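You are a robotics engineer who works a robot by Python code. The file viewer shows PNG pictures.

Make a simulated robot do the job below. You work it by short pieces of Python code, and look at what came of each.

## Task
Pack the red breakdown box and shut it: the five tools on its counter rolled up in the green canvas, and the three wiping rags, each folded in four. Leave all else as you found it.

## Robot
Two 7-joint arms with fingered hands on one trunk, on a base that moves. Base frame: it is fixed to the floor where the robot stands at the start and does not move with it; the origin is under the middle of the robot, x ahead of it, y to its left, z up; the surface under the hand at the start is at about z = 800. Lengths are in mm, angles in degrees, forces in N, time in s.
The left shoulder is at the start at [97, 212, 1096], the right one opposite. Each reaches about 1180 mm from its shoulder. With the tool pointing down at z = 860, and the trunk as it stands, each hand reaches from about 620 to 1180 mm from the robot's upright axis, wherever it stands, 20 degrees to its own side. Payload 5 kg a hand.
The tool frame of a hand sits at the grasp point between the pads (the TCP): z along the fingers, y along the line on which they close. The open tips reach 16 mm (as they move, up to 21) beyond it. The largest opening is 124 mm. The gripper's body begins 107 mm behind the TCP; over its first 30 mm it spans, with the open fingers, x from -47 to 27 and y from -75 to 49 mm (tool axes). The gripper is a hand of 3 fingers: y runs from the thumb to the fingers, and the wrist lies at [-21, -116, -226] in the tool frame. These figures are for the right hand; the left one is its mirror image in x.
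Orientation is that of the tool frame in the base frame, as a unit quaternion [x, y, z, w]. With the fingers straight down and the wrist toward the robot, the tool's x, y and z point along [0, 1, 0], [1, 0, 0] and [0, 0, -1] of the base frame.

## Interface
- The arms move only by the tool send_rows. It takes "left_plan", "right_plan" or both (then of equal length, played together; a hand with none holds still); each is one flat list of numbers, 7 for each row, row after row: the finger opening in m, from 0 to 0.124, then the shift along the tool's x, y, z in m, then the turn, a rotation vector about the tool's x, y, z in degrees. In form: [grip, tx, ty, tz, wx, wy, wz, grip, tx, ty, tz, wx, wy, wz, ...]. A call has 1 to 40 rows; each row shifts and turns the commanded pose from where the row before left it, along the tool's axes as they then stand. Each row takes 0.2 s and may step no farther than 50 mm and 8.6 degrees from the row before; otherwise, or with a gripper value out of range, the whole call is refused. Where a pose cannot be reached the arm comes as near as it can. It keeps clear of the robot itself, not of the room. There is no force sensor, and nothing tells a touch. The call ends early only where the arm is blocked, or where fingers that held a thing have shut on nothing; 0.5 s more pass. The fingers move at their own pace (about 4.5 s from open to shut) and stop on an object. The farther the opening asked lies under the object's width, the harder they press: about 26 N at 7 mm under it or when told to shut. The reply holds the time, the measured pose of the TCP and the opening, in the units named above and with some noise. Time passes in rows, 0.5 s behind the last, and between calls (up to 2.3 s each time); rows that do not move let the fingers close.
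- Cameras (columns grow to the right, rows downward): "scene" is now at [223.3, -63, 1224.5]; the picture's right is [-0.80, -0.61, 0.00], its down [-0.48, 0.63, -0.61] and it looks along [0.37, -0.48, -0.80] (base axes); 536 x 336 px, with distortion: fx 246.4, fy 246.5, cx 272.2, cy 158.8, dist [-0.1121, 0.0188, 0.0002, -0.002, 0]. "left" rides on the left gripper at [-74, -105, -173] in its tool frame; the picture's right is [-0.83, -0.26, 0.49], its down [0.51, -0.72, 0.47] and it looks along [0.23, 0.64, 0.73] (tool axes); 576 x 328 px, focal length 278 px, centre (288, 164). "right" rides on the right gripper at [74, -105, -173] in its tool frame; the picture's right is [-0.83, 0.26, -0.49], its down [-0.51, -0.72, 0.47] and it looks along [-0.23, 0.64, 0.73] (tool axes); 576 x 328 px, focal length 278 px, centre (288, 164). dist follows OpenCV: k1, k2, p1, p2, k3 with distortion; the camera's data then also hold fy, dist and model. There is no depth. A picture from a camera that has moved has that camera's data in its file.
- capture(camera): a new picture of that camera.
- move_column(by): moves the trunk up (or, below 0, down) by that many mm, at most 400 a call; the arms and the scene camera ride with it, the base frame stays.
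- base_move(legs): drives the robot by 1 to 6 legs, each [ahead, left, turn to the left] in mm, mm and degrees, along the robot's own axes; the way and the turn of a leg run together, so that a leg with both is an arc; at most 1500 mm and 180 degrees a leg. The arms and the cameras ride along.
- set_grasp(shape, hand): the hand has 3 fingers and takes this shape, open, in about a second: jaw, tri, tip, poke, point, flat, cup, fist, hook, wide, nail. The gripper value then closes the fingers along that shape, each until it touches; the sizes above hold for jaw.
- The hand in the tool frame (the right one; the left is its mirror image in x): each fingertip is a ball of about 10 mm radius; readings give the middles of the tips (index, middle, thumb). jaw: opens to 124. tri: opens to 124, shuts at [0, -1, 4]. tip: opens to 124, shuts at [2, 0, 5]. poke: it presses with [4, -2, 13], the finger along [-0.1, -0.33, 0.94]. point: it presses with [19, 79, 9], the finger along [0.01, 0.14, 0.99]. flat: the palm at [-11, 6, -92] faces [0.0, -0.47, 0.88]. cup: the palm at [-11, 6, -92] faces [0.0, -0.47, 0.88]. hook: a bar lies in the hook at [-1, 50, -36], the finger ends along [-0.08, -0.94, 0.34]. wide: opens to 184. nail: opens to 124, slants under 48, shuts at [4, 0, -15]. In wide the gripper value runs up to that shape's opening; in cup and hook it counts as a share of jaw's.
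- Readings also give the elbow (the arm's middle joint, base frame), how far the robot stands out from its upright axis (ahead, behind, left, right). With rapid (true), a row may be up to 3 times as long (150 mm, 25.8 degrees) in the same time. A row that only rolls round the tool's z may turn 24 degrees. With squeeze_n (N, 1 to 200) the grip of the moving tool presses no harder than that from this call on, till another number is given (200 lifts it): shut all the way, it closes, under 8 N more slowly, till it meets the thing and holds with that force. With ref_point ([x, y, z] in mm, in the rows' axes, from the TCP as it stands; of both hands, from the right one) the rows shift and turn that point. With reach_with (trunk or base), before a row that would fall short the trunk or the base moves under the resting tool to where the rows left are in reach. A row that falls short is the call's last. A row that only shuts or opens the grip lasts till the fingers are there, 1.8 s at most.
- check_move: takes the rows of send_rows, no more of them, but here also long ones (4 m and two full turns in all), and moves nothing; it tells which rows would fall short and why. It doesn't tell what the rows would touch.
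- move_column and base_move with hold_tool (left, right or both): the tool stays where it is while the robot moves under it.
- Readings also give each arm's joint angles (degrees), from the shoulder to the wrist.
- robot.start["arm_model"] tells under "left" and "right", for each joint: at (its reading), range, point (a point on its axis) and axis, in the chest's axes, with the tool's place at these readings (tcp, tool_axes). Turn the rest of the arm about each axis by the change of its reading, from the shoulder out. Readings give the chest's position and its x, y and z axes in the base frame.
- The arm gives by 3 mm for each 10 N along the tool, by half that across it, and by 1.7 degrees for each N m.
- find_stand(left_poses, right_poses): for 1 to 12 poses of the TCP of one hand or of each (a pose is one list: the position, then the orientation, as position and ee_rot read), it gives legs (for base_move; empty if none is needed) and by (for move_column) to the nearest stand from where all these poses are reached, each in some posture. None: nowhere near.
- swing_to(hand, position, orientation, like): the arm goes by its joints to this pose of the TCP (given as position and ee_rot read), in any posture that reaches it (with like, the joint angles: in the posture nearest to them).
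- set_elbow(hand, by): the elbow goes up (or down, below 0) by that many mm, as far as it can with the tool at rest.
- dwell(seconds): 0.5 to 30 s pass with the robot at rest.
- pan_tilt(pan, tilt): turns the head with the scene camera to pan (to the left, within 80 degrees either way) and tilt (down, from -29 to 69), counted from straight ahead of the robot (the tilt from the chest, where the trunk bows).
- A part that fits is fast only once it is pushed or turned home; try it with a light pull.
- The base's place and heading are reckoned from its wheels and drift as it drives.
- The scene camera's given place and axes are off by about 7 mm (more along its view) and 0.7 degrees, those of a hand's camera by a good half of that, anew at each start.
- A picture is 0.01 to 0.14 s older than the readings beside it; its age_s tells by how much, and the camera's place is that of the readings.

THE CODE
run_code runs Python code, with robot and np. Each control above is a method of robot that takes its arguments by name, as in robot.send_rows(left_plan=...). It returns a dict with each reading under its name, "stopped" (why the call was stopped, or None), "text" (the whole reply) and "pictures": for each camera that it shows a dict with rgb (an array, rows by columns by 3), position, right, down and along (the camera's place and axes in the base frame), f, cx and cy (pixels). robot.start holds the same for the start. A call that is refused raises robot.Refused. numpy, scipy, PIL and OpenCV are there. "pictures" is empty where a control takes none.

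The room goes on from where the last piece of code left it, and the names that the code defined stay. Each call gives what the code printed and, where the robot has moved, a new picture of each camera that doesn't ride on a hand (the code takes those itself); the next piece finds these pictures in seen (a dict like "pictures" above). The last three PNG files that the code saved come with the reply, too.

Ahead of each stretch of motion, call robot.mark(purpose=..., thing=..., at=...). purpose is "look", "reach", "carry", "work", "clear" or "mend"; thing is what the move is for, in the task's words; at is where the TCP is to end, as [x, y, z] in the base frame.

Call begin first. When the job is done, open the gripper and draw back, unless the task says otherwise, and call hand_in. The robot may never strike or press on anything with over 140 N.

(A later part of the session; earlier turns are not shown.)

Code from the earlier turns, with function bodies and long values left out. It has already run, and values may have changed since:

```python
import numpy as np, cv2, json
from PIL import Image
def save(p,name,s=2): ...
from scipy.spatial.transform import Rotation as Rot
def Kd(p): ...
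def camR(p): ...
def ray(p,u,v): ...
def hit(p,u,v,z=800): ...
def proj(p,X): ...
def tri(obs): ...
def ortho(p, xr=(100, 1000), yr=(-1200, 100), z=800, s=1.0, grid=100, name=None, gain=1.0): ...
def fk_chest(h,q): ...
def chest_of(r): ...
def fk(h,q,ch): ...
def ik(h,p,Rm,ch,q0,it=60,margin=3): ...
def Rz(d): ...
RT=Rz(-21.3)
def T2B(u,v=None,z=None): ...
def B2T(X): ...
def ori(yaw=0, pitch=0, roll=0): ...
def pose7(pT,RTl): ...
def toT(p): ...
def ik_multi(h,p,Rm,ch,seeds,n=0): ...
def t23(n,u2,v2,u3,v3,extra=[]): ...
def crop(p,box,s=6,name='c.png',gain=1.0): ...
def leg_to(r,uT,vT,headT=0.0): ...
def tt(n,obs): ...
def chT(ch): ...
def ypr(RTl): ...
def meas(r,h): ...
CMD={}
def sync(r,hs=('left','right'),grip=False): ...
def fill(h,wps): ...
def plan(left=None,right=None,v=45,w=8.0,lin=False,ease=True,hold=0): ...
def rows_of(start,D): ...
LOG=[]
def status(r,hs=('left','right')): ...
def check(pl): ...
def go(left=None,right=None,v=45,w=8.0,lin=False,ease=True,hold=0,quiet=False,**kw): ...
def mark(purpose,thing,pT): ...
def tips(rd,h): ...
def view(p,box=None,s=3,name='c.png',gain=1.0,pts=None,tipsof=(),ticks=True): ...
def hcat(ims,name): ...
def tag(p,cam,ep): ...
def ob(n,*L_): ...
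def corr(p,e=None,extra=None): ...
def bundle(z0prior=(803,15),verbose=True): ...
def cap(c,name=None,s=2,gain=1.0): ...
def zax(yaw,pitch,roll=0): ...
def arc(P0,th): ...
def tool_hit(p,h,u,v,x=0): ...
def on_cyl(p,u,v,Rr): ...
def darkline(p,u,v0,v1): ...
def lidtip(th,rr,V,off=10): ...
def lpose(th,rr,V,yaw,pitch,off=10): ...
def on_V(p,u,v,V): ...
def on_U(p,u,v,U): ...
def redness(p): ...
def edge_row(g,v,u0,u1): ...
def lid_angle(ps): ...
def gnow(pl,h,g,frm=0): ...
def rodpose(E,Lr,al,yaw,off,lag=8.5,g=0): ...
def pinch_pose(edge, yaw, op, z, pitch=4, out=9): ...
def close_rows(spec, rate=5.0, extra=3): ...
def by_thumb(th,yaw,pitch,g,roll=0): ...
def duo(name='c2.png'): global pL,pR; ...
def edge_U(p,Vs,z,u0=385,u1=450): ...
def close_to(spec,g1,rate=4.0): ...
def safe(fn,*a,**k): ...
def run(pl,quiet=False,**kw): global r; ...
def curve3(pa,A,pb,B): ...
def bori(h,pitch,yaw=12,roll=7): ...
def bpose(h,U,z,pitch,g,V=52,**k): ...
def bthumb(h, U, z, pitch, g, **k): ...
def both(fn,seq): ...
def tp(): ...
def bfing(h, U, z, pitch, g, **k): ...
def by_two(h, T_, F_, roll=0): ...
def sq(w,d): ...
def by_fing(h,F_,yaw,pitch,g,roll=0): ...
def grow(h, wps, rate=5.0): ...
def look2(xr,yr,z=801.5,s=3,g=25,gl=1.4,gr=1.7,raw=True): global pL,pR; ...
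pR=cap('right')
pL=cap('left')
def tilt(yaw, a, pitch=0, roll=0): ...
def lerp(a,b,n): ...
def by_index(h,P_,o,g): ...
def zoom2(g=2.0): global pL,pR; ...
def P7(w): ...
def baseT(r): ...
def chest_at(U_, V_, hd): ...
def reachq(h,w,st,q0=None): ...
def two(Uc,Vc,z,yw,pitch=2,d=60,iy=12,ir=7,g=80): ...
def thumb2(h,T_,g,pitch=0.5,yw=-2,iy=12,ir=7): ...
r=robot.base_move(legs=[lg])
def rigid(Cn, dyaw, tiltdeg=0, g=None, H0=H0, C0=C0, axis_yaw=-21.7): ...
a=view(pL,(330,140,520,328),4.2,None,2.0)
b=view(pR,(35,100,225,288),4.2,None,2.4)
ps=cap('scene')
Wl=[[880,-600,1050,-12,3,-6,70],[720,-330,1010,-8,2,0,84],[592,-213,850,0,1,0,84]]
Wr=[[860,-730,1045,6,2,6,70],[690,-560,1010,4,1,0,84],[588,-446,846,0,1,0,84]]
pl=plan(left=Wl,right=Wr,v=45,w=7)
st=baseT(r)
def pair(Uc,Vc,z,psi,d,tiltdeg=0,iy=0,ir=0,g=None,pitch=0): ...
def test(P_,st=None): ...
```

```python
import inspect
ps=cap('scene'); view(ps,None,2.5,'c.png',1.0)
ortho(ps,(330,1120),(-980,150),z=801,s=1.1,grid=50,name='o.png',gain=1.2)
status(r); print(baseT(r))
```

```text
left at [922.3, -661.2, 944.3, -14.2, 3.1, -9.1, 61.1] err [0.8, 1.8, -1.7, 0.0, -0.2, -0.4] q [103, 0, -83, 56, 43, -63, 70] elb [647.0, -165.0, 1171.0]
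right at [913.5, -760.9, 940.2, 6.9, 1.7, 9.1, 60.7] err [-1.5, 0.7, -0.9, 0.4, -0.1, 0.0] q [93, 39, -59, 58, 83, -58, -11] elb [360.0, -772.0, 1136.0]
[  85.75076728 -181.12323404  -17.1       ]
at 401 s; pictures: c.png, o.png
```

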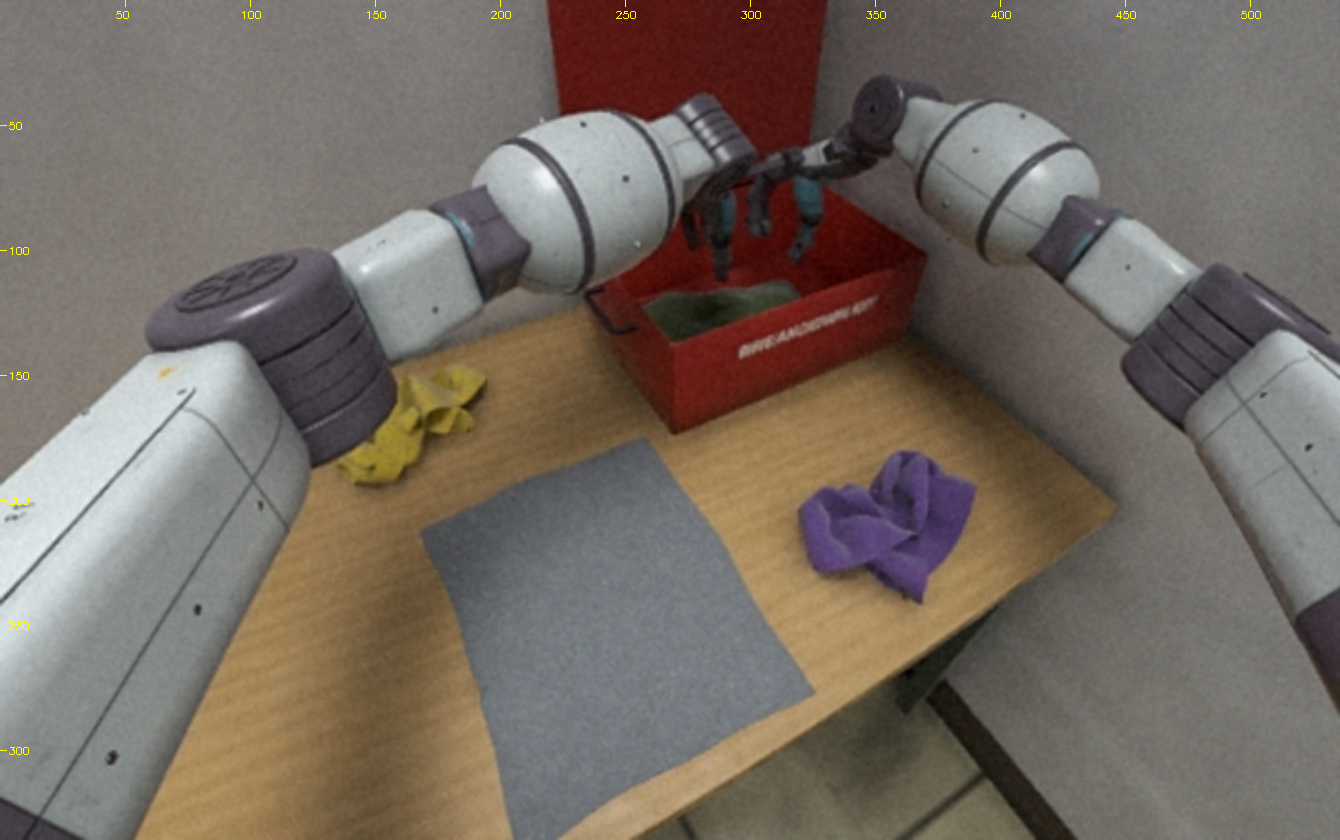

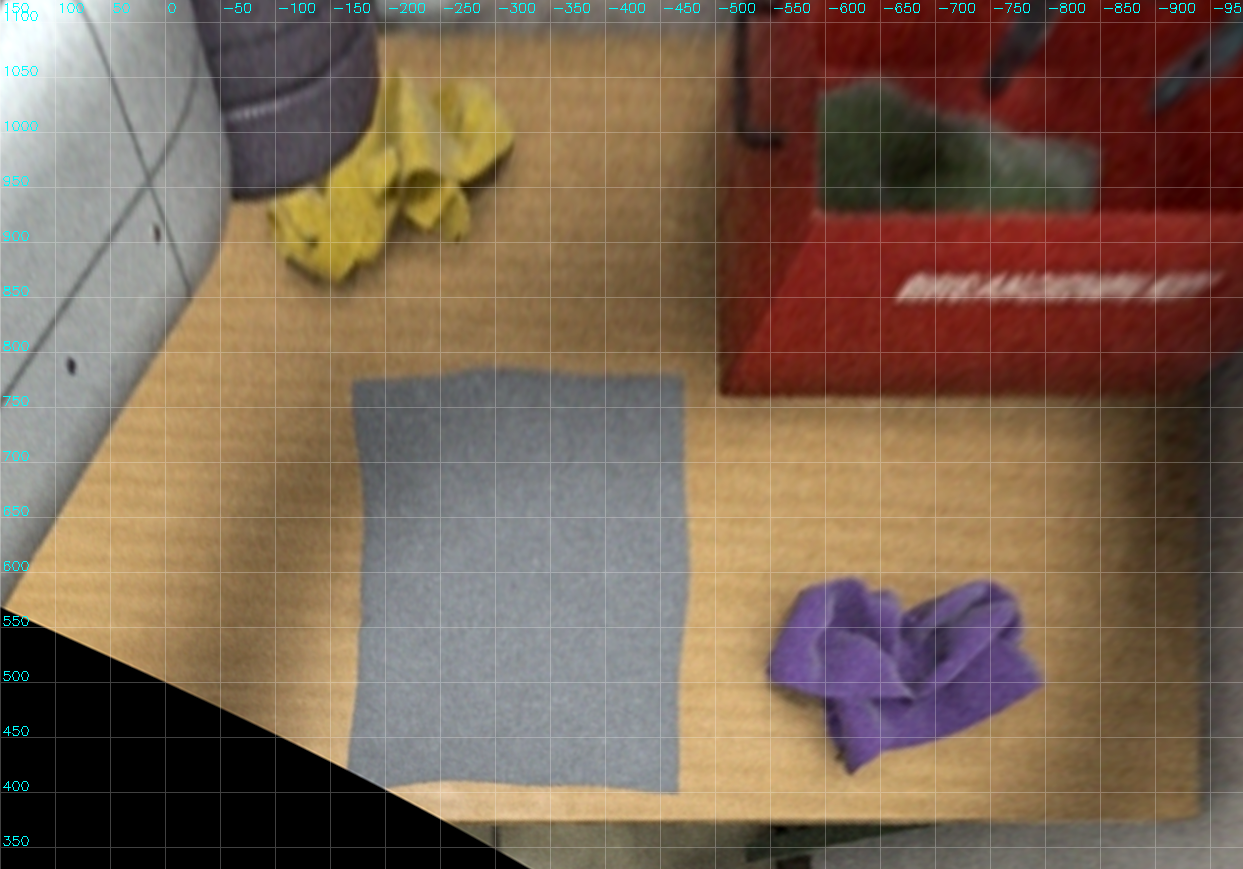

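```python
st=baseT(r)
def foldpairs(Uc,Vc,psi1,L=190,W=300):
    e=Rz(psi1)@[L/2,0,0]
    lay=pair(Uc+e[0],Vc+e[1],832,psi1,W/2-32,-25,0,0,0)
    st_=pair(Uc-e[0]*0.8,Vc-e[1]*0.8,975,psi1,W/2-32,0,0,0,0)
    sec=pair(Uc,Vc,812,psi1+90,L/2-30,0,8,3,84,1)
    return st_,lay,sec
for (Uc,Vc) in [(680,-220),(690,-150),(700,-280),(680,-300),(720,-80),(750,-20)]:
    for psi1 in (-70,-60,-50):
        a,b,c=foldpairs(Uc,Vc,psi1)
        print(Uc,Vc,psi1); print('   start',test(a)); print('   lay  ',test(b)); print('   sec  ',test(c))
```

```text
680 -220 -70
   start   l J4 117 J6 -51 J7 -11 e0,0 elbV 380  r J4 121 J6 -112 J7 169 e9,3 elbV -520
   lay     l J4 90 J6 -69 J7 0 e0,0 elbV 144  r J4 119 J6 -109 J7 130 e0,0 elbV -719
   sec     l J4 134 J6 -97 J7 105 e0,0 elbV 290  r J4 112 J6 -50 J7 48 e0,0 elbV -740
680 -220 -60
   start   l J4 123 J6 -50 J7 6 e0,0 elbV 398  r J4 128 J6 -111 J7 165 e0,0 elbV -544
   lay     l J4 91 J6 -70 J7 9 e0,0 elbV 167  r J4 116 J6 -103 J7 118 e0,0 elbV -729
   sec     l J4 134 J6 -107 J7 113 e0,0 elbV 264  r J4 108 J6 -43 J7 34 e0,0 elbV -737
680 -220 -50
   start   l J4 129 J6 -52 J7 23 e0,0 elbV 411  r J4 132 J6 -112 J7 153 e0,0 elbV -589
   lay     l J4 93 J6 -70 J7 18 e0,0 elbV 192  r J4 112 J6 -98 J7 107 e0,0 elbV -732
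   sec     l J4 132 J6 -112 J7 130 e0,0 elbV 231  r J4 104 J6 -37 J7 17 e0,0 elbV -727
690 -150 -70
   start   l J4 115 J6 -51 J7 -21 e0,0 elbV 410  r J4 113 J6 -112 J7 169 e10,3 elbV -447
   lay     l J4 92 J6 -68 J7 -5 e0,0 elbV 198  r J4 116 J6 -112 J7 134 e0,0 elbV -663
   sec     l J4 136 J6 -89 J7 103 e0,0 elbV 353  r J4 109 J6 -54 J7 52 e0,0 elbV -690
690 -150 -60
   start   l J4 121 J6 -48 J7 -6 e0,0 elbV 427  r J4 120 J6 -112 J7 166 e0,0 elbV -474
   lay     l J4 93 J6 -68 J7 4 e0,0 elbV 218  r J4 113 J6 -107 J7 122 e0,0 elbV -674
   sec     l J4 136 J6 -99 J7 112 e0,0 elbV 332  r J4 105 J6 -46 J7 39 e0,0 elbV -688
690 -150 -50
   start   l J4 127 J6 -48 J7 11 e0,0 elbV 440  r J4 125 J6 -112 J7 156 e0,0 elbV -516
   lay     l J4 94 J6 -69 J7 13 e0,0 elbV 241  r J4 110 J6 -102 J7 110 e0,0 elbV -680
   sec     l J4 135 J6 -108 J7 120 e0,0 elbV 306  r J4 101 J6 -40 J7 24 e0,0 elbV -679
700 -280 -70
   start   l J4 114 J6 -52 J7 -5 e0,0 elbV 336  r J4 125 J6 -112 J7 168 e0,0 elbV -575
   lay     l J4 81 J6 -70 J7 -1 e0,0 elbV 82  r J4 117 J6 -104 J7 124 e0,0 elbV -754
   sec     l J4 128 J6 -100 J7 104 e0,0 elbV 231  r J4 109 J6 -45 J7 41 e0,0 elbV -767
700 -280 -60
   start   l J4 120 J6 -53 J7 11 e0,0 elbV 355  r J4 130 J6 -112 J7 158 e0,0 elbV -614
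   lay     l J4 83 J6 -70 J7 8 e0,0 elbV 106  r J4 113 J6 -99 J7 112 e0,0 elbV -760
   sec     l J4 127 J6 -110 J7 112 e0,0 elbV 204  r J4 105 J6 -38 J7 25 e0,0 elbV -761
700 -280 -50
   start   l J4 126 J6 -56 J7 28 e0,0 elbV 368  r J4 134 J6 -111 J7 145 e0,0 elbV -658
   lay     l J4 86 J6 -71 J7 18 e0,0 elbV 132  r J4 109 J6 -94 J7 101 e0,0 elbV -760
   sec     l J4 126 J6 -112 J7 133 e0,0 elbV 167  r J4 100 J6 -34 J7 6 e0,0 elbV -749
680 -300 -70
   start   l J4 117 J6 -52 J7 0 e0,0 elbV 329  r J4 128 J6 -112 J7 169 e1,0 elbV -596
   lay     l J4 83 J6 -70 J7 2 e0,0 elbV 72  r J4 120 J6 -103 J7 124 e0,0 elbV -773
   sec     l J4 129 J6 -104 J7 105 e0,0 elbV 209  r J4 112 J6 -44 J7 40 e0,0 elbV -784
680 -300 -60
   start   l J4 123 J6 -54 J7 16 e0,0 elbV 347  r J4 133 J6 -112 J7 159 e0,0 elbV -632
   lay     l J4 85 J6 -71 J7 11 e0,0 elbV 97  r J4 116 J6 -98 J7 112 e0,0 elbV -778
   sec     l J4 128 J6 -112 J7 115 e0,0 elbV 181  r J4 108 J6 -38 J7 25 e0,0 elbV -778
680 -300 -50
   start   l J4 129 J6 -58 J7 32 e0,0 elbV 358  r J4 137 J6 -111 J7 146 e0,0 elbV -677
   lay     l J4 88 J6 -72 J7 21 e0,0 elbV 123  r J4 112 J6 -93 J7 101 e0,0 elbV -777
   sec     l J4 126 J6 -112 J7 140 e0,0 elbV 135  r J4 103 J6 -33 J7 6 e0,0 elbV -767
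720 -80 -70
   start   l J4 108 J6 -53 J7 -34 e0,0 elbV 424  r J4 102 J6 -112 J7 169 e1,0 elbV -375
   lay     l J4 90 J6 -68 J7 -13 e0,0 elbV 235  r J4 109 J6 -112 J7 136 e0,0 elbV -602
   sec     l J4 134 J6 -78 J7 100 e0,0 elbV 399  r J4 102 J6 -56 J7 53 e0,0 elbV -627
720 -80 -60
   start   l J4 114 J6 -49 J7 -20 e0,0 elbV 441  r J4 109 J6 -111 J7 162 e0,0 elbV -409
   lay     l J4 90 J6 -67 J7 -5 e0,0 elbV 253  r J4 106 J6 -109 J7 123 e0,0 elbV -607
   sec     l J4 134 J6 -88 J7 109 e0,0 elbV 384  r J4 98 J6 -48 J7 40 e0,0 elbV -625
720 -80 -50
   start   l J4 120 J6 -46 J7 -4 e0,0 elbV 453  r J4 115 J6 -112 J7 153 e0,0 elbV -451
   lay     l J4 91 J6 -67 J7 4 e0,0 elbV 272  r J4 103 J6 -104 J7 112 e0,0 elbV -615
   sec     l J4 134 J6 -98 J7 117 e0,0 elbV 365  r J4 94 J6 -41 J7 25 e0,0 elbV -616
750 -20 -70
   start   l J4 101 J6 -56 J7 -44 e0,0 elbV 429  r J4 93 J6 -112 J7 165 e9,2 elbV -338
   lay     l J4 85 J6 -67 J7 -21 e0,0 elbV 258  r J4 101 J6 -112 J7 136 e0,0 elbV -542
   sec     l J4 130 J6 -68 J7 97 e0,0 elbV 425  r J4 94 J6 -56 J7 52 e0,0 elbV -566
750 -20 -60
   start   l J4 107 J6 -51 J7 -31 e0,0 elbV 445  r J4 98 J6 -111 J7 158 e0,0 elbV -355
   lay     l J4 85 J6 -67 J7 -13 e0,0 elbV 273  r J4 98 J6 -109 J7 122 e0,0 elbV -546
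   sec     l J4 131 J6 -78 J7 106 e0,0 elbV 414  r J4 90 J6 -48 J7 39 e0,0 elbV -564
750 -20 -50
   start   l J4 113 J6 -46 J7 -16 e0,0 elbV 458  r J4 105 J6 -112 J7 149 e0,0 elbV -396
   lay     l J4 86 J6 -66 J7 -4 e0,0 elbV 290  r J4 95 J6 -104 J7 111 e0,0 elbV -554
   sec     l J4 132 J6 -88 J7 114 e0,0 elbV 400  r J4 86 J6 -42 J7 24 e0,0 elbV -555
at 401 s; pictures: none, as the robot has not moved
```

```python
def foldpairs(Uc,Vc,psi1,sg,L=190,W=300,iy=12,ir=6):
    e=sg*(Rz(psi1)@[L/2,0,0])
    lay=pair(Uc+e[0],Vc+e[1],832,psi1,W/2-32,-25*sg,iy,ir,0)
    st_=pair(Uc-e[0]*0.8,Vc-e[1]*0.8,975,psi1,W/2-32,0 if sg>0 else 8,iy,ir,0)
    sec=pair(Uc,Vc,812,psi1+90,L/2-30,0,10,5,84,1)
    return st_,lay,sec
for (Uc,Vc) in [(680,-220),(700,-120),(750,-20)]:
    for psi1 in (-65,-50):
      for sg in (1,-1):
        a,b,c=foldpairs(Uc,Vc,psi1,sg)
        print(Uc,Vc,psi1,sg); print('   start',test(a)); print('   lay  ',test(b))
      print('   sec  ',test(c))
print('mirror')
for (Uc,Vc) in [(680,-220),(700,-120),(680,-300)]:
    for psi1 in (30,45):
      for sg in (1,-1):
        a,b,c=foldpairs(Uc,Vc,psi1,sg)
        print(Uc,Vc,psi1,sg); print('   start',test(a)); print('   lay  ',test(b))
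      print('   sec  ',test(pair(Uc,Vc,812,psi1-90,65,0,10,5,84,1)))
```

```text
680 -220 -65 1
   start   l J4 113 J6 -55 J7 -24 e0,0 elbV 377  r J4 132 J6 -112 J7 162 e0,0 elbV -556
   lay     l J4 82 J6 -71 J7 -13 e0,0 elbV 142  r J4 123 J6 -93 J7 118 e0,0 elbV -758
680 -220 -65 -1
   start   l J4 103 J6 -47 J7 -21 e0,0 elbV 287  r J4 132 J6 -112 J7 146 e0,0 elbV -675
   lay     l J4 108 J6 -25 J7 -81 e0,0 elbV 409  r J4 115 J6 -112 J7 169 e17,5 elbV -364
   sec     l J4 135 J6 -98 J7 108 e0,0 elbV 289  r J4 109 J6 -43 J7 37 e0,0 elbV -741
680 -220 -50 1
   start   l J4 123 J6 -49 J7 -1 e0,0 elbV 408  r J4 138 J6 -112 J7 141 e0,0 elbV -636
   lay     l J4 86 J6 -68 J7 1 e0,0 elbV 188  r J4 117 J6 -84 J7 100 e0,0 elbV -764
680 -220 -50 -1
   start   l J4 110 J6 -44 J7 2 e0,0 elbV 325  r J4 133 J6 -112 J7 112 e0,0 elbV -729
   lay     l J4 120 J6 4 J7 21 e0,0 elbV 425  r J4 127 J6 -112 J7 67 e0,0 elbV -477
   sec     l J4 133 J6 -112 J7 122 e0,0 elbV 246  r J4 102 J6 -35 J7 11 e0,0 elbV -726
700 -120 -65 1
   start   l J4 108 J6 -58 J7 -38 e0,0 elbV 413  r J4 120 J6 -111 J7 163 e0,0 elbV -455
   lay     l J4 83 J6 -71 J7 -21 e0,0 elbV 208  r J4 118 J6 -100 J7 123 e0,0 elbV -678
700 -120 -65 -1
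   start   l J4 101 J6 -50 J7 -34 e0,0 elbV 340  r J4 124 J6 -111 J7 151 e0,0 elbV -570
   lay     l J4 101 J6 -36 J7 -96 e0,0 elbV 431  r J4 110 J6 -112 J7 169 e28,8 elbV -344
   sec     l J4 136 J6 -85 J7 106 e0,0 elbV 376  r J4 104 J6 -48 J7 43 e0,0 elbV -668
700 -120 -50 1
   start   l J4 118 J6 -50 J7 -19 e0,0 elbV 441  r J4 128 J6 -112 J7 145 e0,0 elbV -529
   lay     l J4 86 J6 -69 J7 -8 e0,0 elbV 248  r J4 113 J6 -90 J7 105 e0,0 elbV -692
700 -120 -50 -1
   start   l J4 107 J6 -43 J7 -15 e0,0 elbV 374  r J4 125 J6 -112 J7 124 e0,0 elbV -637
   lay     l J4 113 J6 16 J7 70 e0,0 elbV 452  r J4 117 J6 -112 J7 164 e8,2 elbV -346
   sec     l J4 136 J6 -101 J7 119 e0,0 elbV 343  r J4 97 J6 -39 J7 19 e0,0 elbV -654
750 -20 -65 1
   start   l J4 95 J6 -65 J7 -52 e0,0 elbV 420  r J4 103 J6 -112 J7 155 e0,0 elbV -368
   lay     l J4 75 J6 -74 J7 -33 e0,0 elbV 240  r J4 107 J6 -102 J7 123 e0,0 elbV -579
750 -20 -65 -1
   start   l J4 91 J6 -57 J7 -49 e0,0 elbV 359  r J4 109 J6 -111 J7 148 e0,0 elbV -473
   lay     l J4 86 J6 -50 J7 -102 e0,0 elbV 429  r J4 98 J6 -112 J7 153 e49,13 elbV -340
   sec     l J4 130 J6 -69 J7 101 e0,0 elbV 426  r J4 91 J6 -49 J7 43 e0,0 elbV -570
750 -20 -50 1
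   start   l J4 105 J6 -54 J7 -37 e0,0 elbV 449  r J4 112 J6 -112 J7 139 e0,0 elbV -438
   lay     l J4 77 J6 -70 J7 -22 e0,0 elbV 273  r J4 101 J6 -92 J7 106 e0,0 elbV -596
750 -20 -50 -1
   start   l J4 97 J6 -48 J7 -34 e0,0 elbV 392  r J4 111 J6 -112 J7 122 e0,0 elbV -537
   lay     l J4 99 J6 -32 J7 -99 e0,0 elbV 460  r J4 104 J6 -112 J7 148 e21,6 elbV -342
   sec     l J4 132 J6 -84 J7 114 e0,0 elbV 407  r J4 84 J6 -40 J7 18 e0,0 elbV -555
mirror
680 -220 30 1
   start   l J4 141 J6 -112 J7 128 e63,9 elbV 210  r J4 117 J6 -49 J7 16 e0,0 elbV -810
   lay     l J4 124 J6 -71 J7 96 e0,0 elbV 383  r J4 70 J6 -69 J7 2 e0,0 elbV -598
680 -220 30 -1
   start   l J4 141 J6 -103 J7 103 e19,2 elbV 344  r J4 101 J6 -41 J7 14 e0,0 elbV -736
   lay     l J4 141 J6 -112 J7 74 e7,1 elbV 209  r J4 118 J6 -13 J7 46 e0,0 elbV -834
   sec     l J4 112 J6 -38 J7 -3 e0,0 elbV 324  r J4 118 J6 -111 J7 134 e0,0 elbV -625
680 -220 45 1
   start   l J4 141 J6 -112 J7 159 e39,6 elbV 110  r J4 107 J6 -50 J7 -11 e0,0 elbV -787
   lay     l J4 131 J6 -77 J7 116 e0,0 elbV 391  r J4 63 J6 -72 J7 -14 e0,0 elbV -546
680 -220 45 -1
   start   l J4 141 J6 -112 J7 133 e26,4 elbV 283  r J4 92 J6 -43 J7 -13 e0,0 elbV -702
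   lay     l J4 134 J6 -112 J7 65 e0,0 elbV 76  r J4 106 J6 14 J7 28 e0,0 elbV -786
   sec     l J4 118 J6 -40 J7 25 e0,0 elbV 343  r J4 121 J6 -105 J7 109 e0,0 elbV -659
700 -120 30 1
   start   l J4 141 J6 -100 J7 106 e78,11 elbV 361  r J4 115 J6 -53 J7 27 e0,0 elbV -751
   lay     l J4 120 J6 -62 J7 84 e0,0 elbV 426  r J4 61 J6 -70 J7 4 e0,0 elbV -511
700 -120 30 -1
   start   l J4 141 J6 -86 J7 98 e14,2 elbV 429  r J4 96 J6 -44 J7 22 e0,0 elbV -666
   lay     l J4 141 J6 -112 J7 93 e37,4 elbV 317  r J4 118 J6 -23 J7 52 e0,0 elbV -786
   sec     l J4 109 J6 -36 J7 -22 e0,0 elbV 374  r J4 109 J6 -111 J7 139 e0,0 elbV -526
700 -120 45 1
   start   l J4 141 J6 -112 J7 139 e67,10 elbV 257  r J4 104 J6 -50 J7 -1 e0,0 elbV -728
   lay     l J4 128 J6 -66 J7 106 e0,0 elbV 436  r J4 51 J6 -72 J7 -14 e0,0 elbV -447
700 -120 45 -1
   start   l J4 141 J6 -106 J7 112 e32,4 elbV 394  r J4 87 J6 -42 J7 -6 e0,0 elbV -629
   lay     l J4 141 J6 -112 J7 71 e4,1 elbV 189  r J4 106 J6 1 J7 31 e0,0 elbV -758
   sec     l J4 115 J6 -33 J7 7 e0,0 elbV 394  r J4 113 J6 -109 J7 111 e0,0 elbV -564
680 -300 30 1
   start   l J4 141 J6 -112 J7 140 e30,4 elbV 119  r J4 115 J6 -48 J7 3 e0,0 elbV -837
   lay     l J4 123 J6 -78 J7 101 e0,0 elbV 328  r J4 71 J6 -69 J7 -4 e0,0 elbV -644
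680 -300 30 -1
   start   l J4 141 J6 -112 J7 109 e0,0 elbV 270  r J4 100 J6 -40 J7 2 e0,0 elbV -773
   lay     l J4 136 J6 -111 J7 67 e0,0 elbV 115  r J4 115 J6 -2 J7 38 e0,0 elbV -853
   sec     l J4 109 J6 -40 J7 6 e0,0 elbV 266  r J4 122 J6 -112 J7 118 e0,0 elbV -686
680 -300 45 1
   start   l J4 141 J6 -111 J7 167 e1,0 elbV 42  r J4 104 J6 -52 J7 -22 e0,0 elbV -815
   lay     l J4 129 J6 -85 J7 121 e0,0 elbV 331  r J4 65 J6 -72 J7 -19 e0,0 elbV -597
680 -300 45 -1
   start   l J4 141 J6 -110 J7 147 e0,0 elbV 192  r J4 92 J6 -45 J7 -23 e0,0 elbV -741
   lay     l J4 126 J6 -112 J7 64 e0,0 elbV -6  r J4 102 J6 24 J7 35 e0,0 elbV -795
   sec     l J4 116 J6 -45 J7 32 e0,0 elbV 285  r J4 124 J6 -99 J7 106 e0,0 elbV -725
at 401 s; pictures: none, as the robot has not moved
```

```python
s0=robot.start
print(s0['chest position'],s0['chest axes'],s0['trunk travel left (down, up)'],s0['robot x, y, heading'])
seenz=set()
for L_ in LOG:
    k=round(L_['chest position'][2]/20)
    if k not in seenz:
        seenz.add(k); x,y,h=L_['robot x, y, heading']; c=Rz(-h)@(np.array(L_['chest position'])-[x,y,0]); print(c.round(0),np.degrees(np.arccos(L_['chest axes'][2][2])).round(1),L_['trunk travel left (down, up)'])
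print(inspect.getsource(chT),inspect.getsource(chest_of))
```

```text
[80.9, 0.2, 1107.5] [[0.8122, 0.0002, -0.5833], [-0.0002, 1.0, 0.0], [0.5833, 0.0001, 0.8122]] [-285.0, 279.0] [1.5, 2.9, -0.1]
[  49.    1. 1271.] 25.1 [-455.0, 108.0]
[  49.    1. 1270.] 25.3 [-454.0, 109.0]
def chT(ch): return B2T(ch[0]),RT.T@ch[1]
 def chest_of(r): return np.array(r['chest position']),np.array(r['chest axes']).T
at 401 s; pictures: none, as the robot has not moved
```

```python
def chest_at(U_,V_,hd,dz=0.0):
    z=1271+dz; x=49-0.183*dz; t=25.1-0.065*dz
    C=Rz(hd)@Rot.from_euler('y',t,degrees=True).as_matrix(); c=Rz(hd)@[x,0,0]+np.array([U_,V_,z])
    return T2B(c),RT@C
b=baseT(r); print(chest_at(*b),chest_of(r))
def bluepath(Uc,Vc,psi1,iy=12,ir=6):
    e=Rz(psi1)@[95,0,0]
    return dict(pick=pair(588,-327,812,0,117,0,4,0,84,1),
      top=pair(Uc-e[0]*0.9,Vc-e[1]*0.9,985,psi1+8,117,-12,iy,ir,0),
      mid=pair(Uc,Vc,910,psi1,117,-20,iy,ir,0),
      lay=pair(Uc+e[0],Vc+e[1],832,psi1,117,-28,iy,ir,0),
      sec=pair(Uc,Vc,812,psi1+90,65,0,10,5,84,1),
      sec_up=pair(Uc+40,Vc,980,psi1+80,65,0,10,5,0,1))
for st in [(*b,0),(*b,100),(0,-160,-17,0),(0,-160,-17,100)]:
  for c in [(680,-220,-58),(740,-40,-48)]:
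    print(np.round(st),c)
    for k,P_ in bluepath(*c).items(): print('   %6s'%k,test(P_,st))
```

```text
(array([  52.50097941, -230.33624123, 1271.        ]), array([[ 0.70968834,  0.62114778,  0.33244231],
       [-0.56249205,  0.78369346, -0.26349053],
       [-0.42419942,  0.        ,  0.9055688 ]])) (array([  51.2, -226.3, 1273.7]), array([[ 0.7129,  0.6182,  0.3311],
       [-0.5607,  0.786 , -0.2603],
       [-0.4212,  0.    ,  0.907 ]]))
[  86. -181.  -17.    0.] (680, -220, -58)
     pick   l J4 140 J6 -99 J7 96 e0,0 elbV 255  r J4 131 J6 -63 J7 69 e0,0 elbV -838
      top   l J4 119 J6 -65 J7 1 e0,0 elbV 385  r J4 136 J6 -112 J7 132 e0,0 elbV -660
      mid   l J4 103 J6 -69 J7 -4 e0,0 elbV 276  r J4 131 J6 -108 J7 122 e0,0 elbV -710
      lay   l J4 83 J6 -73 J7 -6 e0,0 elbV 152  r J4 120 J6 -88 J7 109 e0,0 elbV -767
      sec   l J4 135 J6 -106 J7 114 e0,0 elbV 270  r J4 106 J6 -39 J7 26 e0,0 elbV -739
   sec_up   l J4 139 J6 -103 J7 101 e0,0 elbV 294  r J4 111 J6 -56 J7 36 e0,0 elbV -746
[  86. -181.  -17.    0.] (740, -40, -48)
     pick   l J4 140 J6 -99 J7 96 e0,0 elbV 255  r J4 131 J6 -63 J7 69 e0,0 elbV -838
      top   l J4 111 J6 -63 J7 -14 e0,0 elbV 446  r J4 117 J6 -112 J7 119 e0,0 elbV -512
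      mid   l J4 97 J6 -69 J7 -17 e0,0 elbV 370  r J4 112 J6 -106 J7 114 e0,0 elbV -562
      lay   l J4 78 J6 -72 J7 -17 e0,0 elbV 265  r J4 102 J6 -90 J7 103 e0,0 elbV -621
      sec   l J4 134 J6 -90 J7 117 e0,0 elbV 394  r J4 86 J6 -40 J7 15 e0,0 elbV -575
   sec_up   l J4 136 J6 -87 J7 97 e0,0 elbV 416  r J4 91 J6 -55 J7 27 e0,0 elbV -586
[  86. -181.  -17.  100.] (680, -220, -58)
     pick   l J4 129 J6 -89 J7 98 e0,0 elbV 254  r J4 120 J6 -55 J7 73 e0,0 elbV -815
      top   l J4 114 J6 -55 J7 -1 e0,0 elbV 375  r J4 131 J6 -111 J7 120 e0,0 elbV -654
      mid   l J4 96 J6 -61 J7 -8 e0,0 elbV 257  r J4 124 J6 -97 J7 120 e0,0 elbV -708
      lay   l J4 72 J6 -65 J7 -12 e0,0 elbV 121  r J4 110 J6 -78 J7 107 e0,0 elbV -748
      sec   l J4 124 J6 -96 J7 116 e0,0 elbV 265  r J4 96 J6 -28 J7 27 e0,0 elbV -704
   sec_up   l J4 133 J6 -95 J7 103 e0,0 elbV 297  r J4 105 J6 -46 J7 36 e0,0 elbV -730
[  86. -181.  -17.  100.] (740, -40, -48)
     pick   l J4 129 J6 -89 J7 98 e0,0 elbV 254  r J4 120 J6 -55 J7 73 e0,0 elbV -815
      top   l J4 106 J6 -53 J7 -17 e0,0 elbV 439  r J4 113 J6 -107 J7 113 e0,0 elbV -515
      mid   l J4 89 J6 -60 J7 -21 e0,0 elbV 350  r J4 106 J6 -96 J7 112 e0,0 elbV -563
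      lay   l J4 67 J6 -65 J7 -23 e0,0 elbV 229  r J4 93 J6 -80 J7 101 e0,0 elbV -603
      sec   l J4 123 J6 -83 J7 120 e0,0 elbV 374  r J4 75 J6 -28 J7 10 e0,0 elbV -534
   sec_up   l J4 130 J6 -81 J7 102 e0,0 elbV 407  r J4 85 J6 -45 J7 25 e0,0 elbV -569
[   0 -160  -17    0] (680, -220, -58)
     pick   l J4 130 J6 -92 J7 91 e0,0 elbV 262  r J4 119 J6 -58 J7 63 e0,0 elbV -803
      top   l J4 105 J6 -67 J7 -5 e0,0 elbV 360  r J4 126 J6 -112 J7 115 e0,0 elbV -642
      mid   l J4 87 J6 -72 J7 -13 e0,0 elbV 240  r J4 119 J6 -101 J7 114 e0,0 elbV -688
      lay   l J4 63 J6 -75 J7 -18 e0,0 elbV 98  r J4 107 J6 -84 J7 101 e0,0 elbV -727
      sec   l J4 124 J6 -100 J7 109 e0,0 elbV 269  r J4 92 J6 -36 J7 11 e0,0 elbV -689
   sec_up   l J4 127 J6 -98 J7 95 e0,0 elbV 290  r J4 97 J6 -52 J7 24 e0,0 elbV -699
[   0 -160  -17    0] (740, -40, -48)
     pick   l J4 130 J6 -92 J7 91 e0,0 elbV 262  r J4 119 J6 -58 J7 63 e0,0 elbV -803
      top   l J4 98 J6 -67 J7 -16 e0,0 elbV 429  r J4 108 J6 -108 J7 106 e0,0 elbV -500
      mid   l J4 81 J6 -72 J7 -23 e0,0 elbV 332  r J4 101 J6 -99 J7 106 e0,0 elbV -543
      lay   l J4 57 J6 -76 J7 -26 e0,0 elbV 200  r J4 88 J6 -85 J7 95 e0,0 elbV -580
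      sec   l J4 123 J6 -88 J7 110 e0,0 elbV 382  r J4 70 J6 -40 J7 -3 e0,0 elbV -519
   sec_up   l J4 124 J6 -87 J7 91 e0,0 elbV 401  r J4 75 J6 -53 J7 13 e0,0 elbV -532
[   0 -160  -17  100] (680, -220, -58)
     pick   l J4 119 J6 -83 J7 93 e0,0 elbV 255  r J4 109 J6 -50 J7 67 e0,0 elbV -777
      top   l J4 100 J6 -57 J7 -8 e0,0 elbV 349  r J4 121 J6 -103 J7 113 e0,0 elbV -643
      mid   l J4 79 J6 -64 J7 -18 e0,0 elbV 218  r J4 112 J6 -91 J7 112 e0,0 elbV -679
      lay   l J4 49 J6 -69 J7 -26 e0,0 elbV 51  r J4 97 J6 -75 J7 99 e0,0 elbV -703
      sec   l J4 114 J6 -90 J7 111 e0,0 elbV 258  r J4 81 J6 -24 J7 6 e0,0 elbV -647
   sec_up   l J4 121 J6 -89 J7 97 e0,0 elbV 289  r J4 91 J6 -43 J7 23 e0,0 elbV -679
[   0 -160  -17  100] (740, -40, -48)
     pick   l J4 119 J6 -83 J7 93 e0,0 elbV 255  r J4 109 J6 -50 J7 67 e0,0 elbV -777
      top   l J4 93 J6 -57 J7 -20 e0,0 elbV 418  r J4 103 J6 -99 J7 105 e0,0 elbV -505
      mid   l J4 73 J6 -64 J7 -28 e0,0 elbV 307  r J4 94 J6 -90 J7 105 e0,0 elbV -536
      lay   l J4 41 J6 -70 J7 -36 e0,0 elbV 143  r J4 78 J6 -75 J7 92 e0,0 elbV -554
      sec   l J4 113 J6 -80 J7 113 e0,0 elbV 361  r J4 57 J6 -33 J7 -16 e0,0 elbV -471
   sec_up   l J4 118 J6 -79 J7 95 e0,0 elbV 391  r J4 68 J6 -44 J7 8 e0,0 elbV -509
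at 401 s; pictures: none, as the robot has not moved
```

```python
mark('clear','tool roll',[914,-761,1040])
r=robot.move_column(by=100); print(r['stopped']); sync(r); status(r)
print(r['chest position'],r['trunk travel left (down, up)'],r['robot x, y, heading'],np.degrees(np.arccos(r['chest axes'][2][2])))
Wl=[[880,-600,1052,-12,3,-6,70],[720,-330,1005,-8,2,-2,84],[592,-211,850,-3,1,0,84]]
Wr=[[860,-730,1048,6,2,6,70],[690,-560,1002,4,1,2,84],[588,-446,846,3,1,0,84]]
pl=plan(left=Wl,right=Wr,v=45); res=check(pl)
```

```text
None
left at [923.4, -661.9, 1040.0, -14.0, 2.7, -9.0, 61.1] err [0.0, 0.0, 0.0, 0.0, 0.0, 0.0] q [76, -13, -46, 37, 16, -62, 47] elb [534.0, -233.0, 1225.0]
right at [915.0, -762.0, 1034.8, 6.8, 1.8, 9.1, 60.7] err [0.0, 0.0, 0.0, 0.0, 0.0, 0.0] q [75, 23, -30, 37, 62, -66, -26] elb [385.0, -670.0, 1221.0]
[7.4, -192.4, 1376.5] [-558.0, 6.0] [14.0, -199.8, -38.4] 8.544795277719713
check(15 rows): every row is in reach
left fingertips at the last pose, as now bent (base frame): [[510.0, -434.0, 848.0], [521.0, -413.0, 848.0], [438.0, -393.0, 847.0]]
right fingertips at the last pose, as now bent (base frame): [[427.0, -632.0, 847.0], [419.0, -655.0, 847.0], [346.0, -614.0, 847.0]]
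at 403 s; pictures: scene
```

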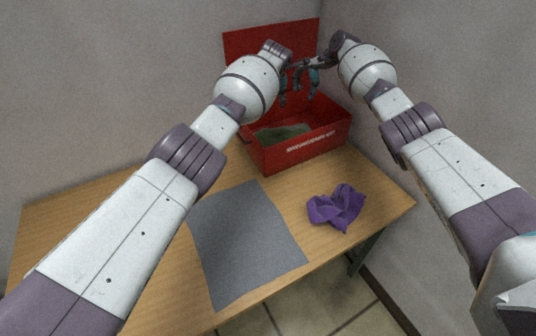

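```python
def chest_at(U_,V_,hd):
    b=baseT(r); c,C=chT(chest_of(r)); Rr=Rz(hd-b[2]); c2=Rr@(c-[b[0],b[1],0])+[U_,V_,0]
    return T2B(c2),RT@Rr@C
b=baseT(r)
for c in [(680,-220,-58),(660,-230,-55)]:
    print(c)
    for k,P_ in bluepath(*c).items(): print('   %6s'%k,test(P_))
ps=cap('scene'); ortho(ps,(330,1120),(-980,150),z=801,s=1.1,grid=50,name='o.png',gain=1.2)
```

```text
(680, -220, -58)
     pick   l J4 123 J6 -85 J7 99 e0,0 elbV 251  r J4 115 J6 -51 J7 73 e0,0 elbV -796
      top   l J4 108 J6 -54 J7 -4 e0,0 elbV 365  r J4 127 J6 -105 J7 120 e0,0 elbV -656
      mid   l J4 88 J6 -60 J7 -13 e0,0 elbV 240  r J4 119 J6 -92 J7 118 e0,0 elbV -700
      lay   l J4 62 J6 -65 J7 -18 e0,0 elbV 91  r J4 104 J6 -74 J7 105 e0,0 elbV -730
      sec   l J4 119 J6 -92 J7 116 e0,0 elbV 260  r J4 89 J6 -21 J7 23 e0,0 elbV -669
   sec_up   l J4 127 J6 -91 J7 102 e0,0 elbV 295  r J4 99 J6 -41 J7 32 e0,0 elbV -706
(660, -230, -55)
     pick   l J4 123 J6 -85 J7 99 e0,0 elbV 251  r J4 115 J6 -51 J7 73 e0,0 elbV -796
      top   l J4 113 J6 -53 J7 4 e0,0 elbV 373  r J4 130 J6 -103 J7 118 e0,0 elbV -679
      mid   l J4 92 J6 -58 J7 -6 e0,0 elbV 251  r J4 121 J6 -90 J7 116 e0,0 elbV -719
      lay   l J4 67 J6 -63 J7 -12 e0,0 elbV 108  r J4 106 J6 -72 J7 102 e0,0 elbV -742
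      sec   l J4 120 J6 -97 J7 120 e0,0 elbV 245  r J4 91 J6 -19 J7 18 e0,0 elbV -677
   sec_up   l J4 129 J6 -97 J7 107 e0,0 elbV 279  r J4 101 J6 -40 J7 28 e0,0 elbV -718
at 403 s; pictures: o.png
```

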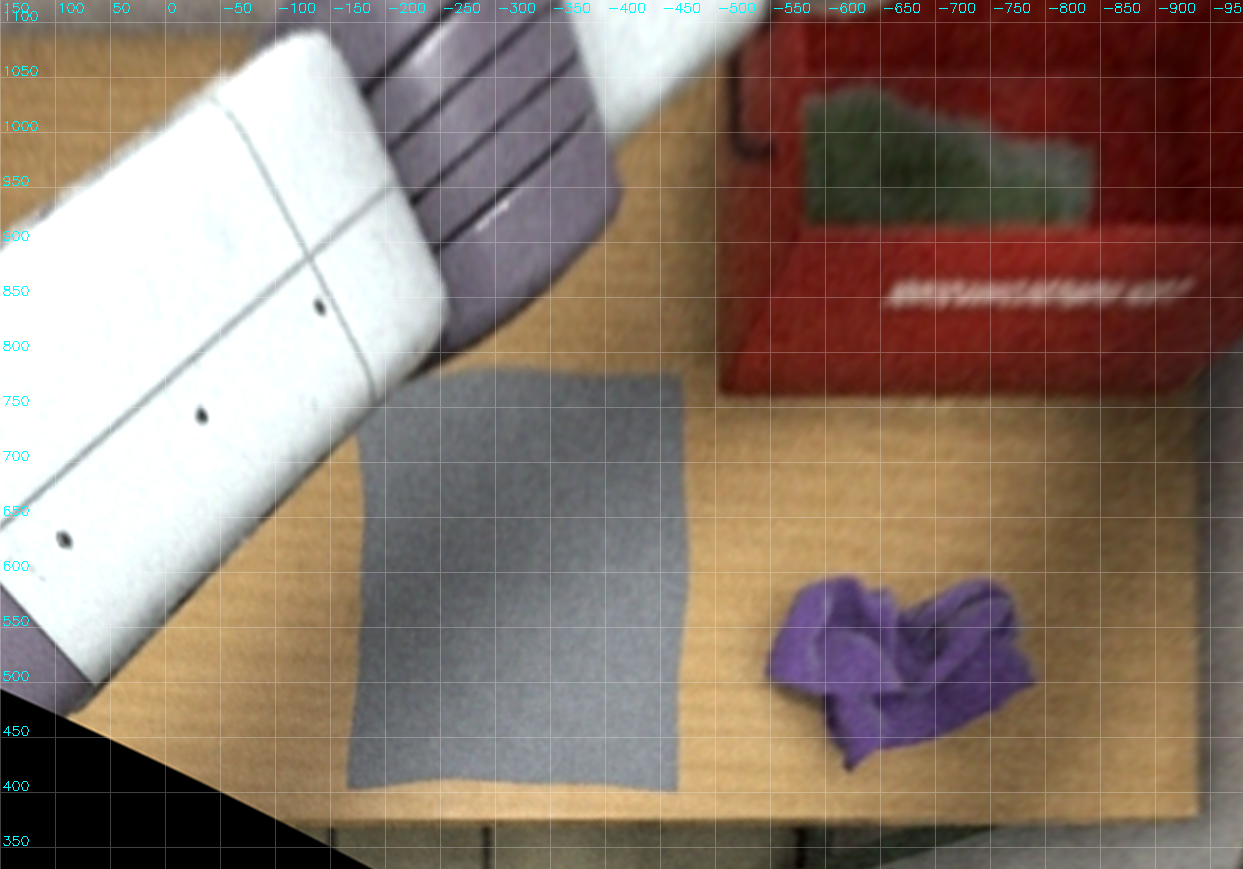

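```python
Wl=[[870,-585,1048,-12,3,-6,70],[720,-330,1000,-8,2,-2,84],[595,-211,846,-2,1,0,84]]
Wr=[[850,-720,1044,6,2,6,70],[690,-560,998,4,1,2,84],[590,-444,842,2,1,0,84]]
mark('reach','blue wiping rag',[590,-444,812])
pl=plan(left=Wl,right=Wr,v=45); run(pl); tp()
look2((380,800),((-330,-120),(-530,-320)),s=2,g=25)
```

```text
left at [596.1, -209.5, 848.4, -2.2, 1.3, -0.1, 83.8] err [1.1, 1.5, 2.4, -0.2, 0.3, -0.1] q [38, 43, -66, 125, 6, -91, 83] elb [429.0, 257.0, 1059.0]
right at [588.9, -442.3, 848.4, 2.0, 1.0, 0.3, 84.5] err [-1.1, 1.7, 6.4, 0.0, 0.0, 0.3] q [25, 37, -40, 118, 21, -70, 31] elb [87.0, -680.0, 1001.0]
[[647.0, -221.0, 845.0], [648.0, -196.0, 844.0], [543.0, -208.0, 843.0]] [[640.0, -431.0, 845.0], [641.0, -456.0, 844.0], [536.0, -444.0, 844.0]] 83.8 84.5
at 407 s; pictures: scene, h.png, o.png
```

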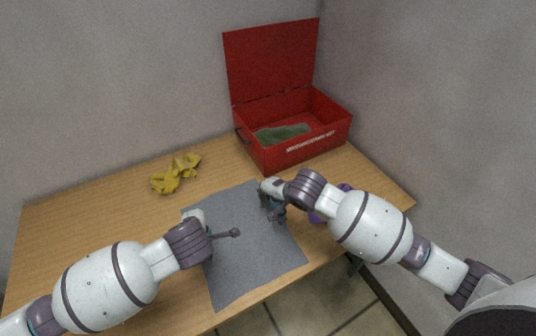

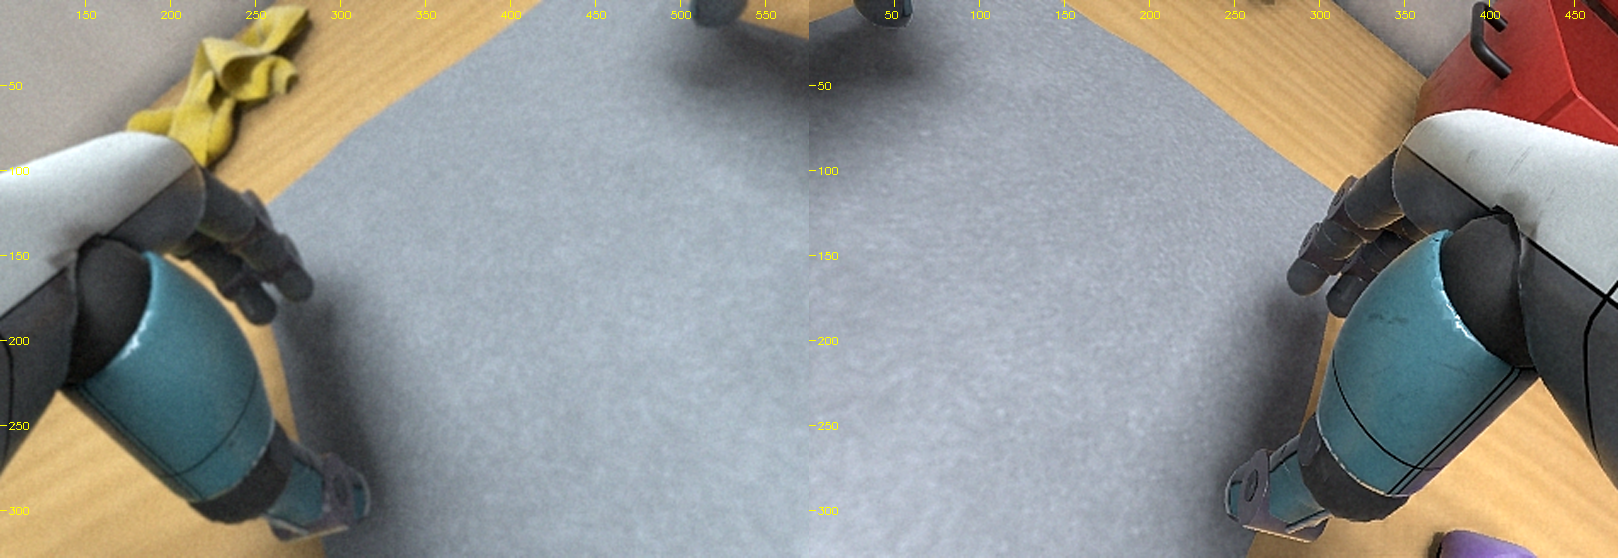

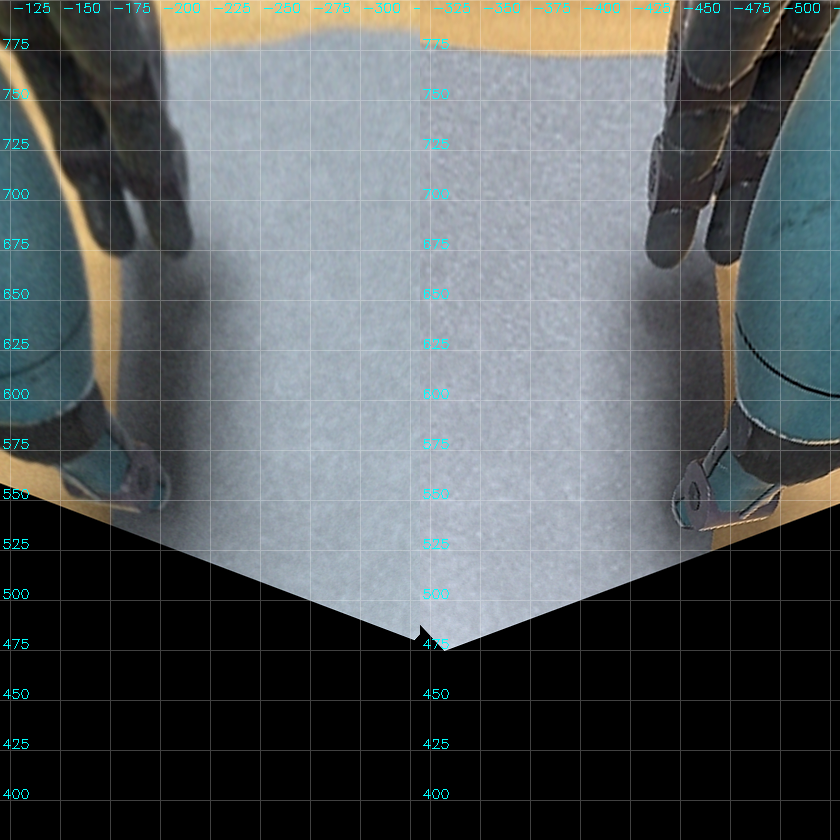

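```python
sync(r)
go(left=[[592,-211,816.5,-2,1.2,0,84]],right=[[588,-443,812,2,1.2,0,84]],v=14,hold=1); tp()
```

```text
left at [592.0, -211.2, 819.8, -1.7, 1.0, 0.0, 83.2] err [-0.0, -0.2, 3.3, 0.3, -0.2, 0.0] q [36, 42, -66, 123, 4, -89, 84] elb [419.0, 253.0, 1049.0]
right at [588.2, -443.2, 814.4, 2.0, 0.6, -0.1, 84.2] err [0.2, -0.2, 2.4, 0.0, -0.6, -0.1] q [23, 36, -41, 114, 19, -66, 31] elb [81.0, -672.0, 995.0]
[[643.0, -222.0, 816.0], [644.0, -197.0, 815.0], [540.0, -208.0, 815.0]] [[639.0, -432.0, 811.0], [640.0, -457.0, 810.0], [535.0, -445.0, 810.0]] 83.2 84.2
at 408 s; pictures: scene
```

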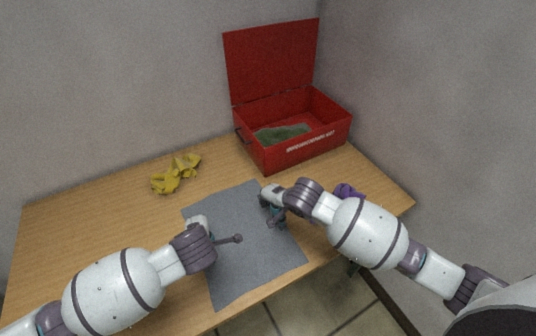

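```python
mark('work','blue wiping rag',[588,-443,812])
run(close_to({'left':(0,-1.0,0),'right':(0,-1.8,0)},34,rate=5),squeeze_n=25); tp()
zoom2(1.6)
ps=cap('scene'); ortho(ps,(330,900),(-600,-50),z=801,s=1.5,grid=50,name='o.png',gain=1.2)
```

```text
STOP: stopped in row 2 (right hand): the held thing left the tool; the commanded pose is now the measured one ['stopped in row 2 (right hand): the held thing left the tool; the commanded pose is now the measured one']
left at [592.6, -211.5, 819.8, -1.7, 0.9, -0.1, 78.2] err [0.6, -0.5, 4.3, 0.3, -0.3, -0.1] q [36, 42, -66, 123, 4, -89, 84] elb [420.0, 253.0, 1048.0]
right at [588.7, -443.4, 814.3, 2.0, 0.3, -0.2, 78.5] err [0.7, -0.4, 4.1, 0.0, -0.9, -0.2] q [24, 36, -41, 114, 19, -67, 31] elb [82.0, -672.0, 994.0]
Traceback (most recent call last):
  File "code175", line 2, in <module>
    run(close_to({'left':(0,-1.0,0),'right':(0,-1.8,0)},34,rate=5),squeeze_n=25); tp()
    ~~~^^^^^^^^^^^^^^^^^^^^^^^^^^^^^^^^^^^^^^^^^^^^^^^^^^^^^^^^^^^^^^^^^^^^^^^^^
  File "code64", line 15, in run
    status(r,pl.keys()); sync(r,pl.keys()); raise RuntimeError('stopped')
                                            ^^^^^^^^^^^^^^^^^^^^^^^^^^^^^
RuntimeError: stopped
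at 409 s; pictures: scene
```

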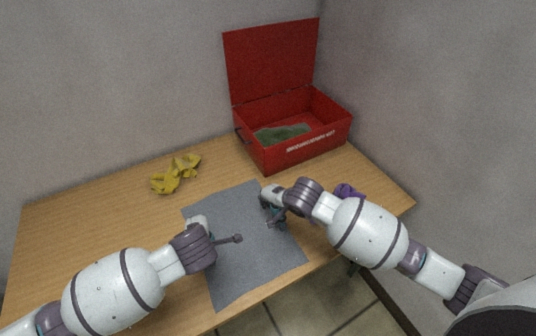

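```python
for h in CMD: CMD[h][6]=r[h+'_grip_width']
pl={}
for h,dz,dp in (('left',-3.6,0.3),('right',-3.6,0.8)):
    c=CMD[h].copy(); a=c.copy(); a[2]+=dz; a[4]+=dp; D=[a]
    N=11
    for i in range(1,N+1):
        d=a.copy(); d[6]=c[6]+(34-c[6])*i/N; d[2]-=0.6*i/N; D.append(d)
    pl[h]=np.array(D)
run(pl); tp()
zoom2(1.6)
ps=cap('scene'); ortho(ps,(330,900),(-600,-50),z=801,s=1.5,grid=50,name='o.png',gain=1.2)
```

```text
STOP: stopped in row 4 (right hand): the held thing left the tool; the commanded pose is now the measured one ['stopped in row 4 (right hand): the held thing left the tool; the commanded pose is now the measured one']
left at [592.5, -211.8, 820.1, -1.5, 0.6, 0.0, 67.3] err [-0.1, -0.4, 4.5, 0.2, -0.6, 0.1] q [36, 42, -66, 123, 4, -89, 84] elb [420.0, 253.0, 1048.0]
right at [589.9, -442.9, 814.5, 2.0, 0.7, 0.0, 69.3] err [1.2, 0.6, 4.4, 0.0, -0.3, 0.2] q [23, 36, -41, 114, 19, -66, 31] elb [80.0, -672.0, 994.0]
Traceback (most recent call last):
  File "code176", line 9, in <module>
    run(pl); tp()
    ~~~^^^^
  File "code64", line 15, in run
    status(r,pl.keys()); sync(r,pl.keys()); raise RuntimeError('stopped')
                                            ^^^^^^^^^^^^^^^^^^^^^^^^^^^^^
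RuntimeError: stopped
at 412 s; pictures: scene
```

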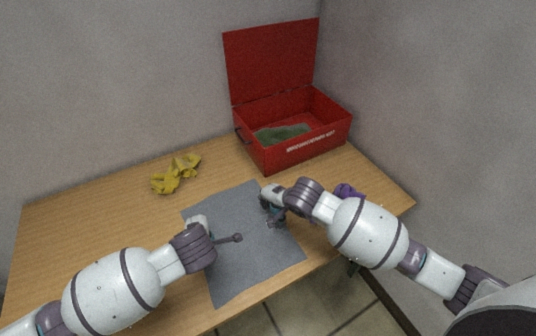

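```python
print(r['text'])
zoom2(1.6)
ps=cap('scene'); ortho(ps,(330,900),(-600,-50),z=801,s=1.5,grid=50,name='o.png',gain=1.2)
```

```text
t: 411.7
left_position: [475.1, -412.6, 820.1]
left_ee_rot: [0.833, 0.553, 0.003, 0.004]
left_grip_width: 67.3
left_shape: jaw
left_fingertips: [[-8.1, 42.3, 4.9], [16.4, 43.2, 5.2], [0.8, -44.6, 3.6]]
left_joint angles: [35.8, 42.3, -66.0, 122.8, 4.4, -89.0, 83.6]
left_elbow: [483.2, 83.1, 1048.0]
right_position: [388.7, -626.9, 814.5]
right_ee_rot: [0.816, 0.579, 0.004, 0.005]
right_grip_width: 69.3
right_shape: jaw
right_fingertips: [[9.1, 41.7, 5.1], [-15.1, 42.9, 5.1], [0.2, -49.4, 2.3]]
right_joint angles: [23.4, 35.9, -40.8, 114.3, 19.0, -66.4, 30.7]
right_elbow: [-169.0, -655.0, 994.1]
left joints allow a turn about the tool's z of: [280.0, -40.0]
right joints allow a turn about the tool's z of: [90.0, -220.0]
trunk travel left (down, up): [-558.0, 6.0]
robot x, y, heading: [14.0, -199.9, -38.4]
stands out: [650.0, 260.0, 600.0, 570.0]
chest position: [5.5, -190.3, 1376.8]
chest axes: [[0.7778, -0.6118, -0.1439], [0.6183, 0.786, 0.0], [0.1131, -0.089, 0.9896]]
head pan, tilt: [-12.1, 45.0]
stopped in row 4 (right hand): the held thing left the tool; the commanded pose is now the measured one
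at 412 s; pictures: h.png, o.png
```

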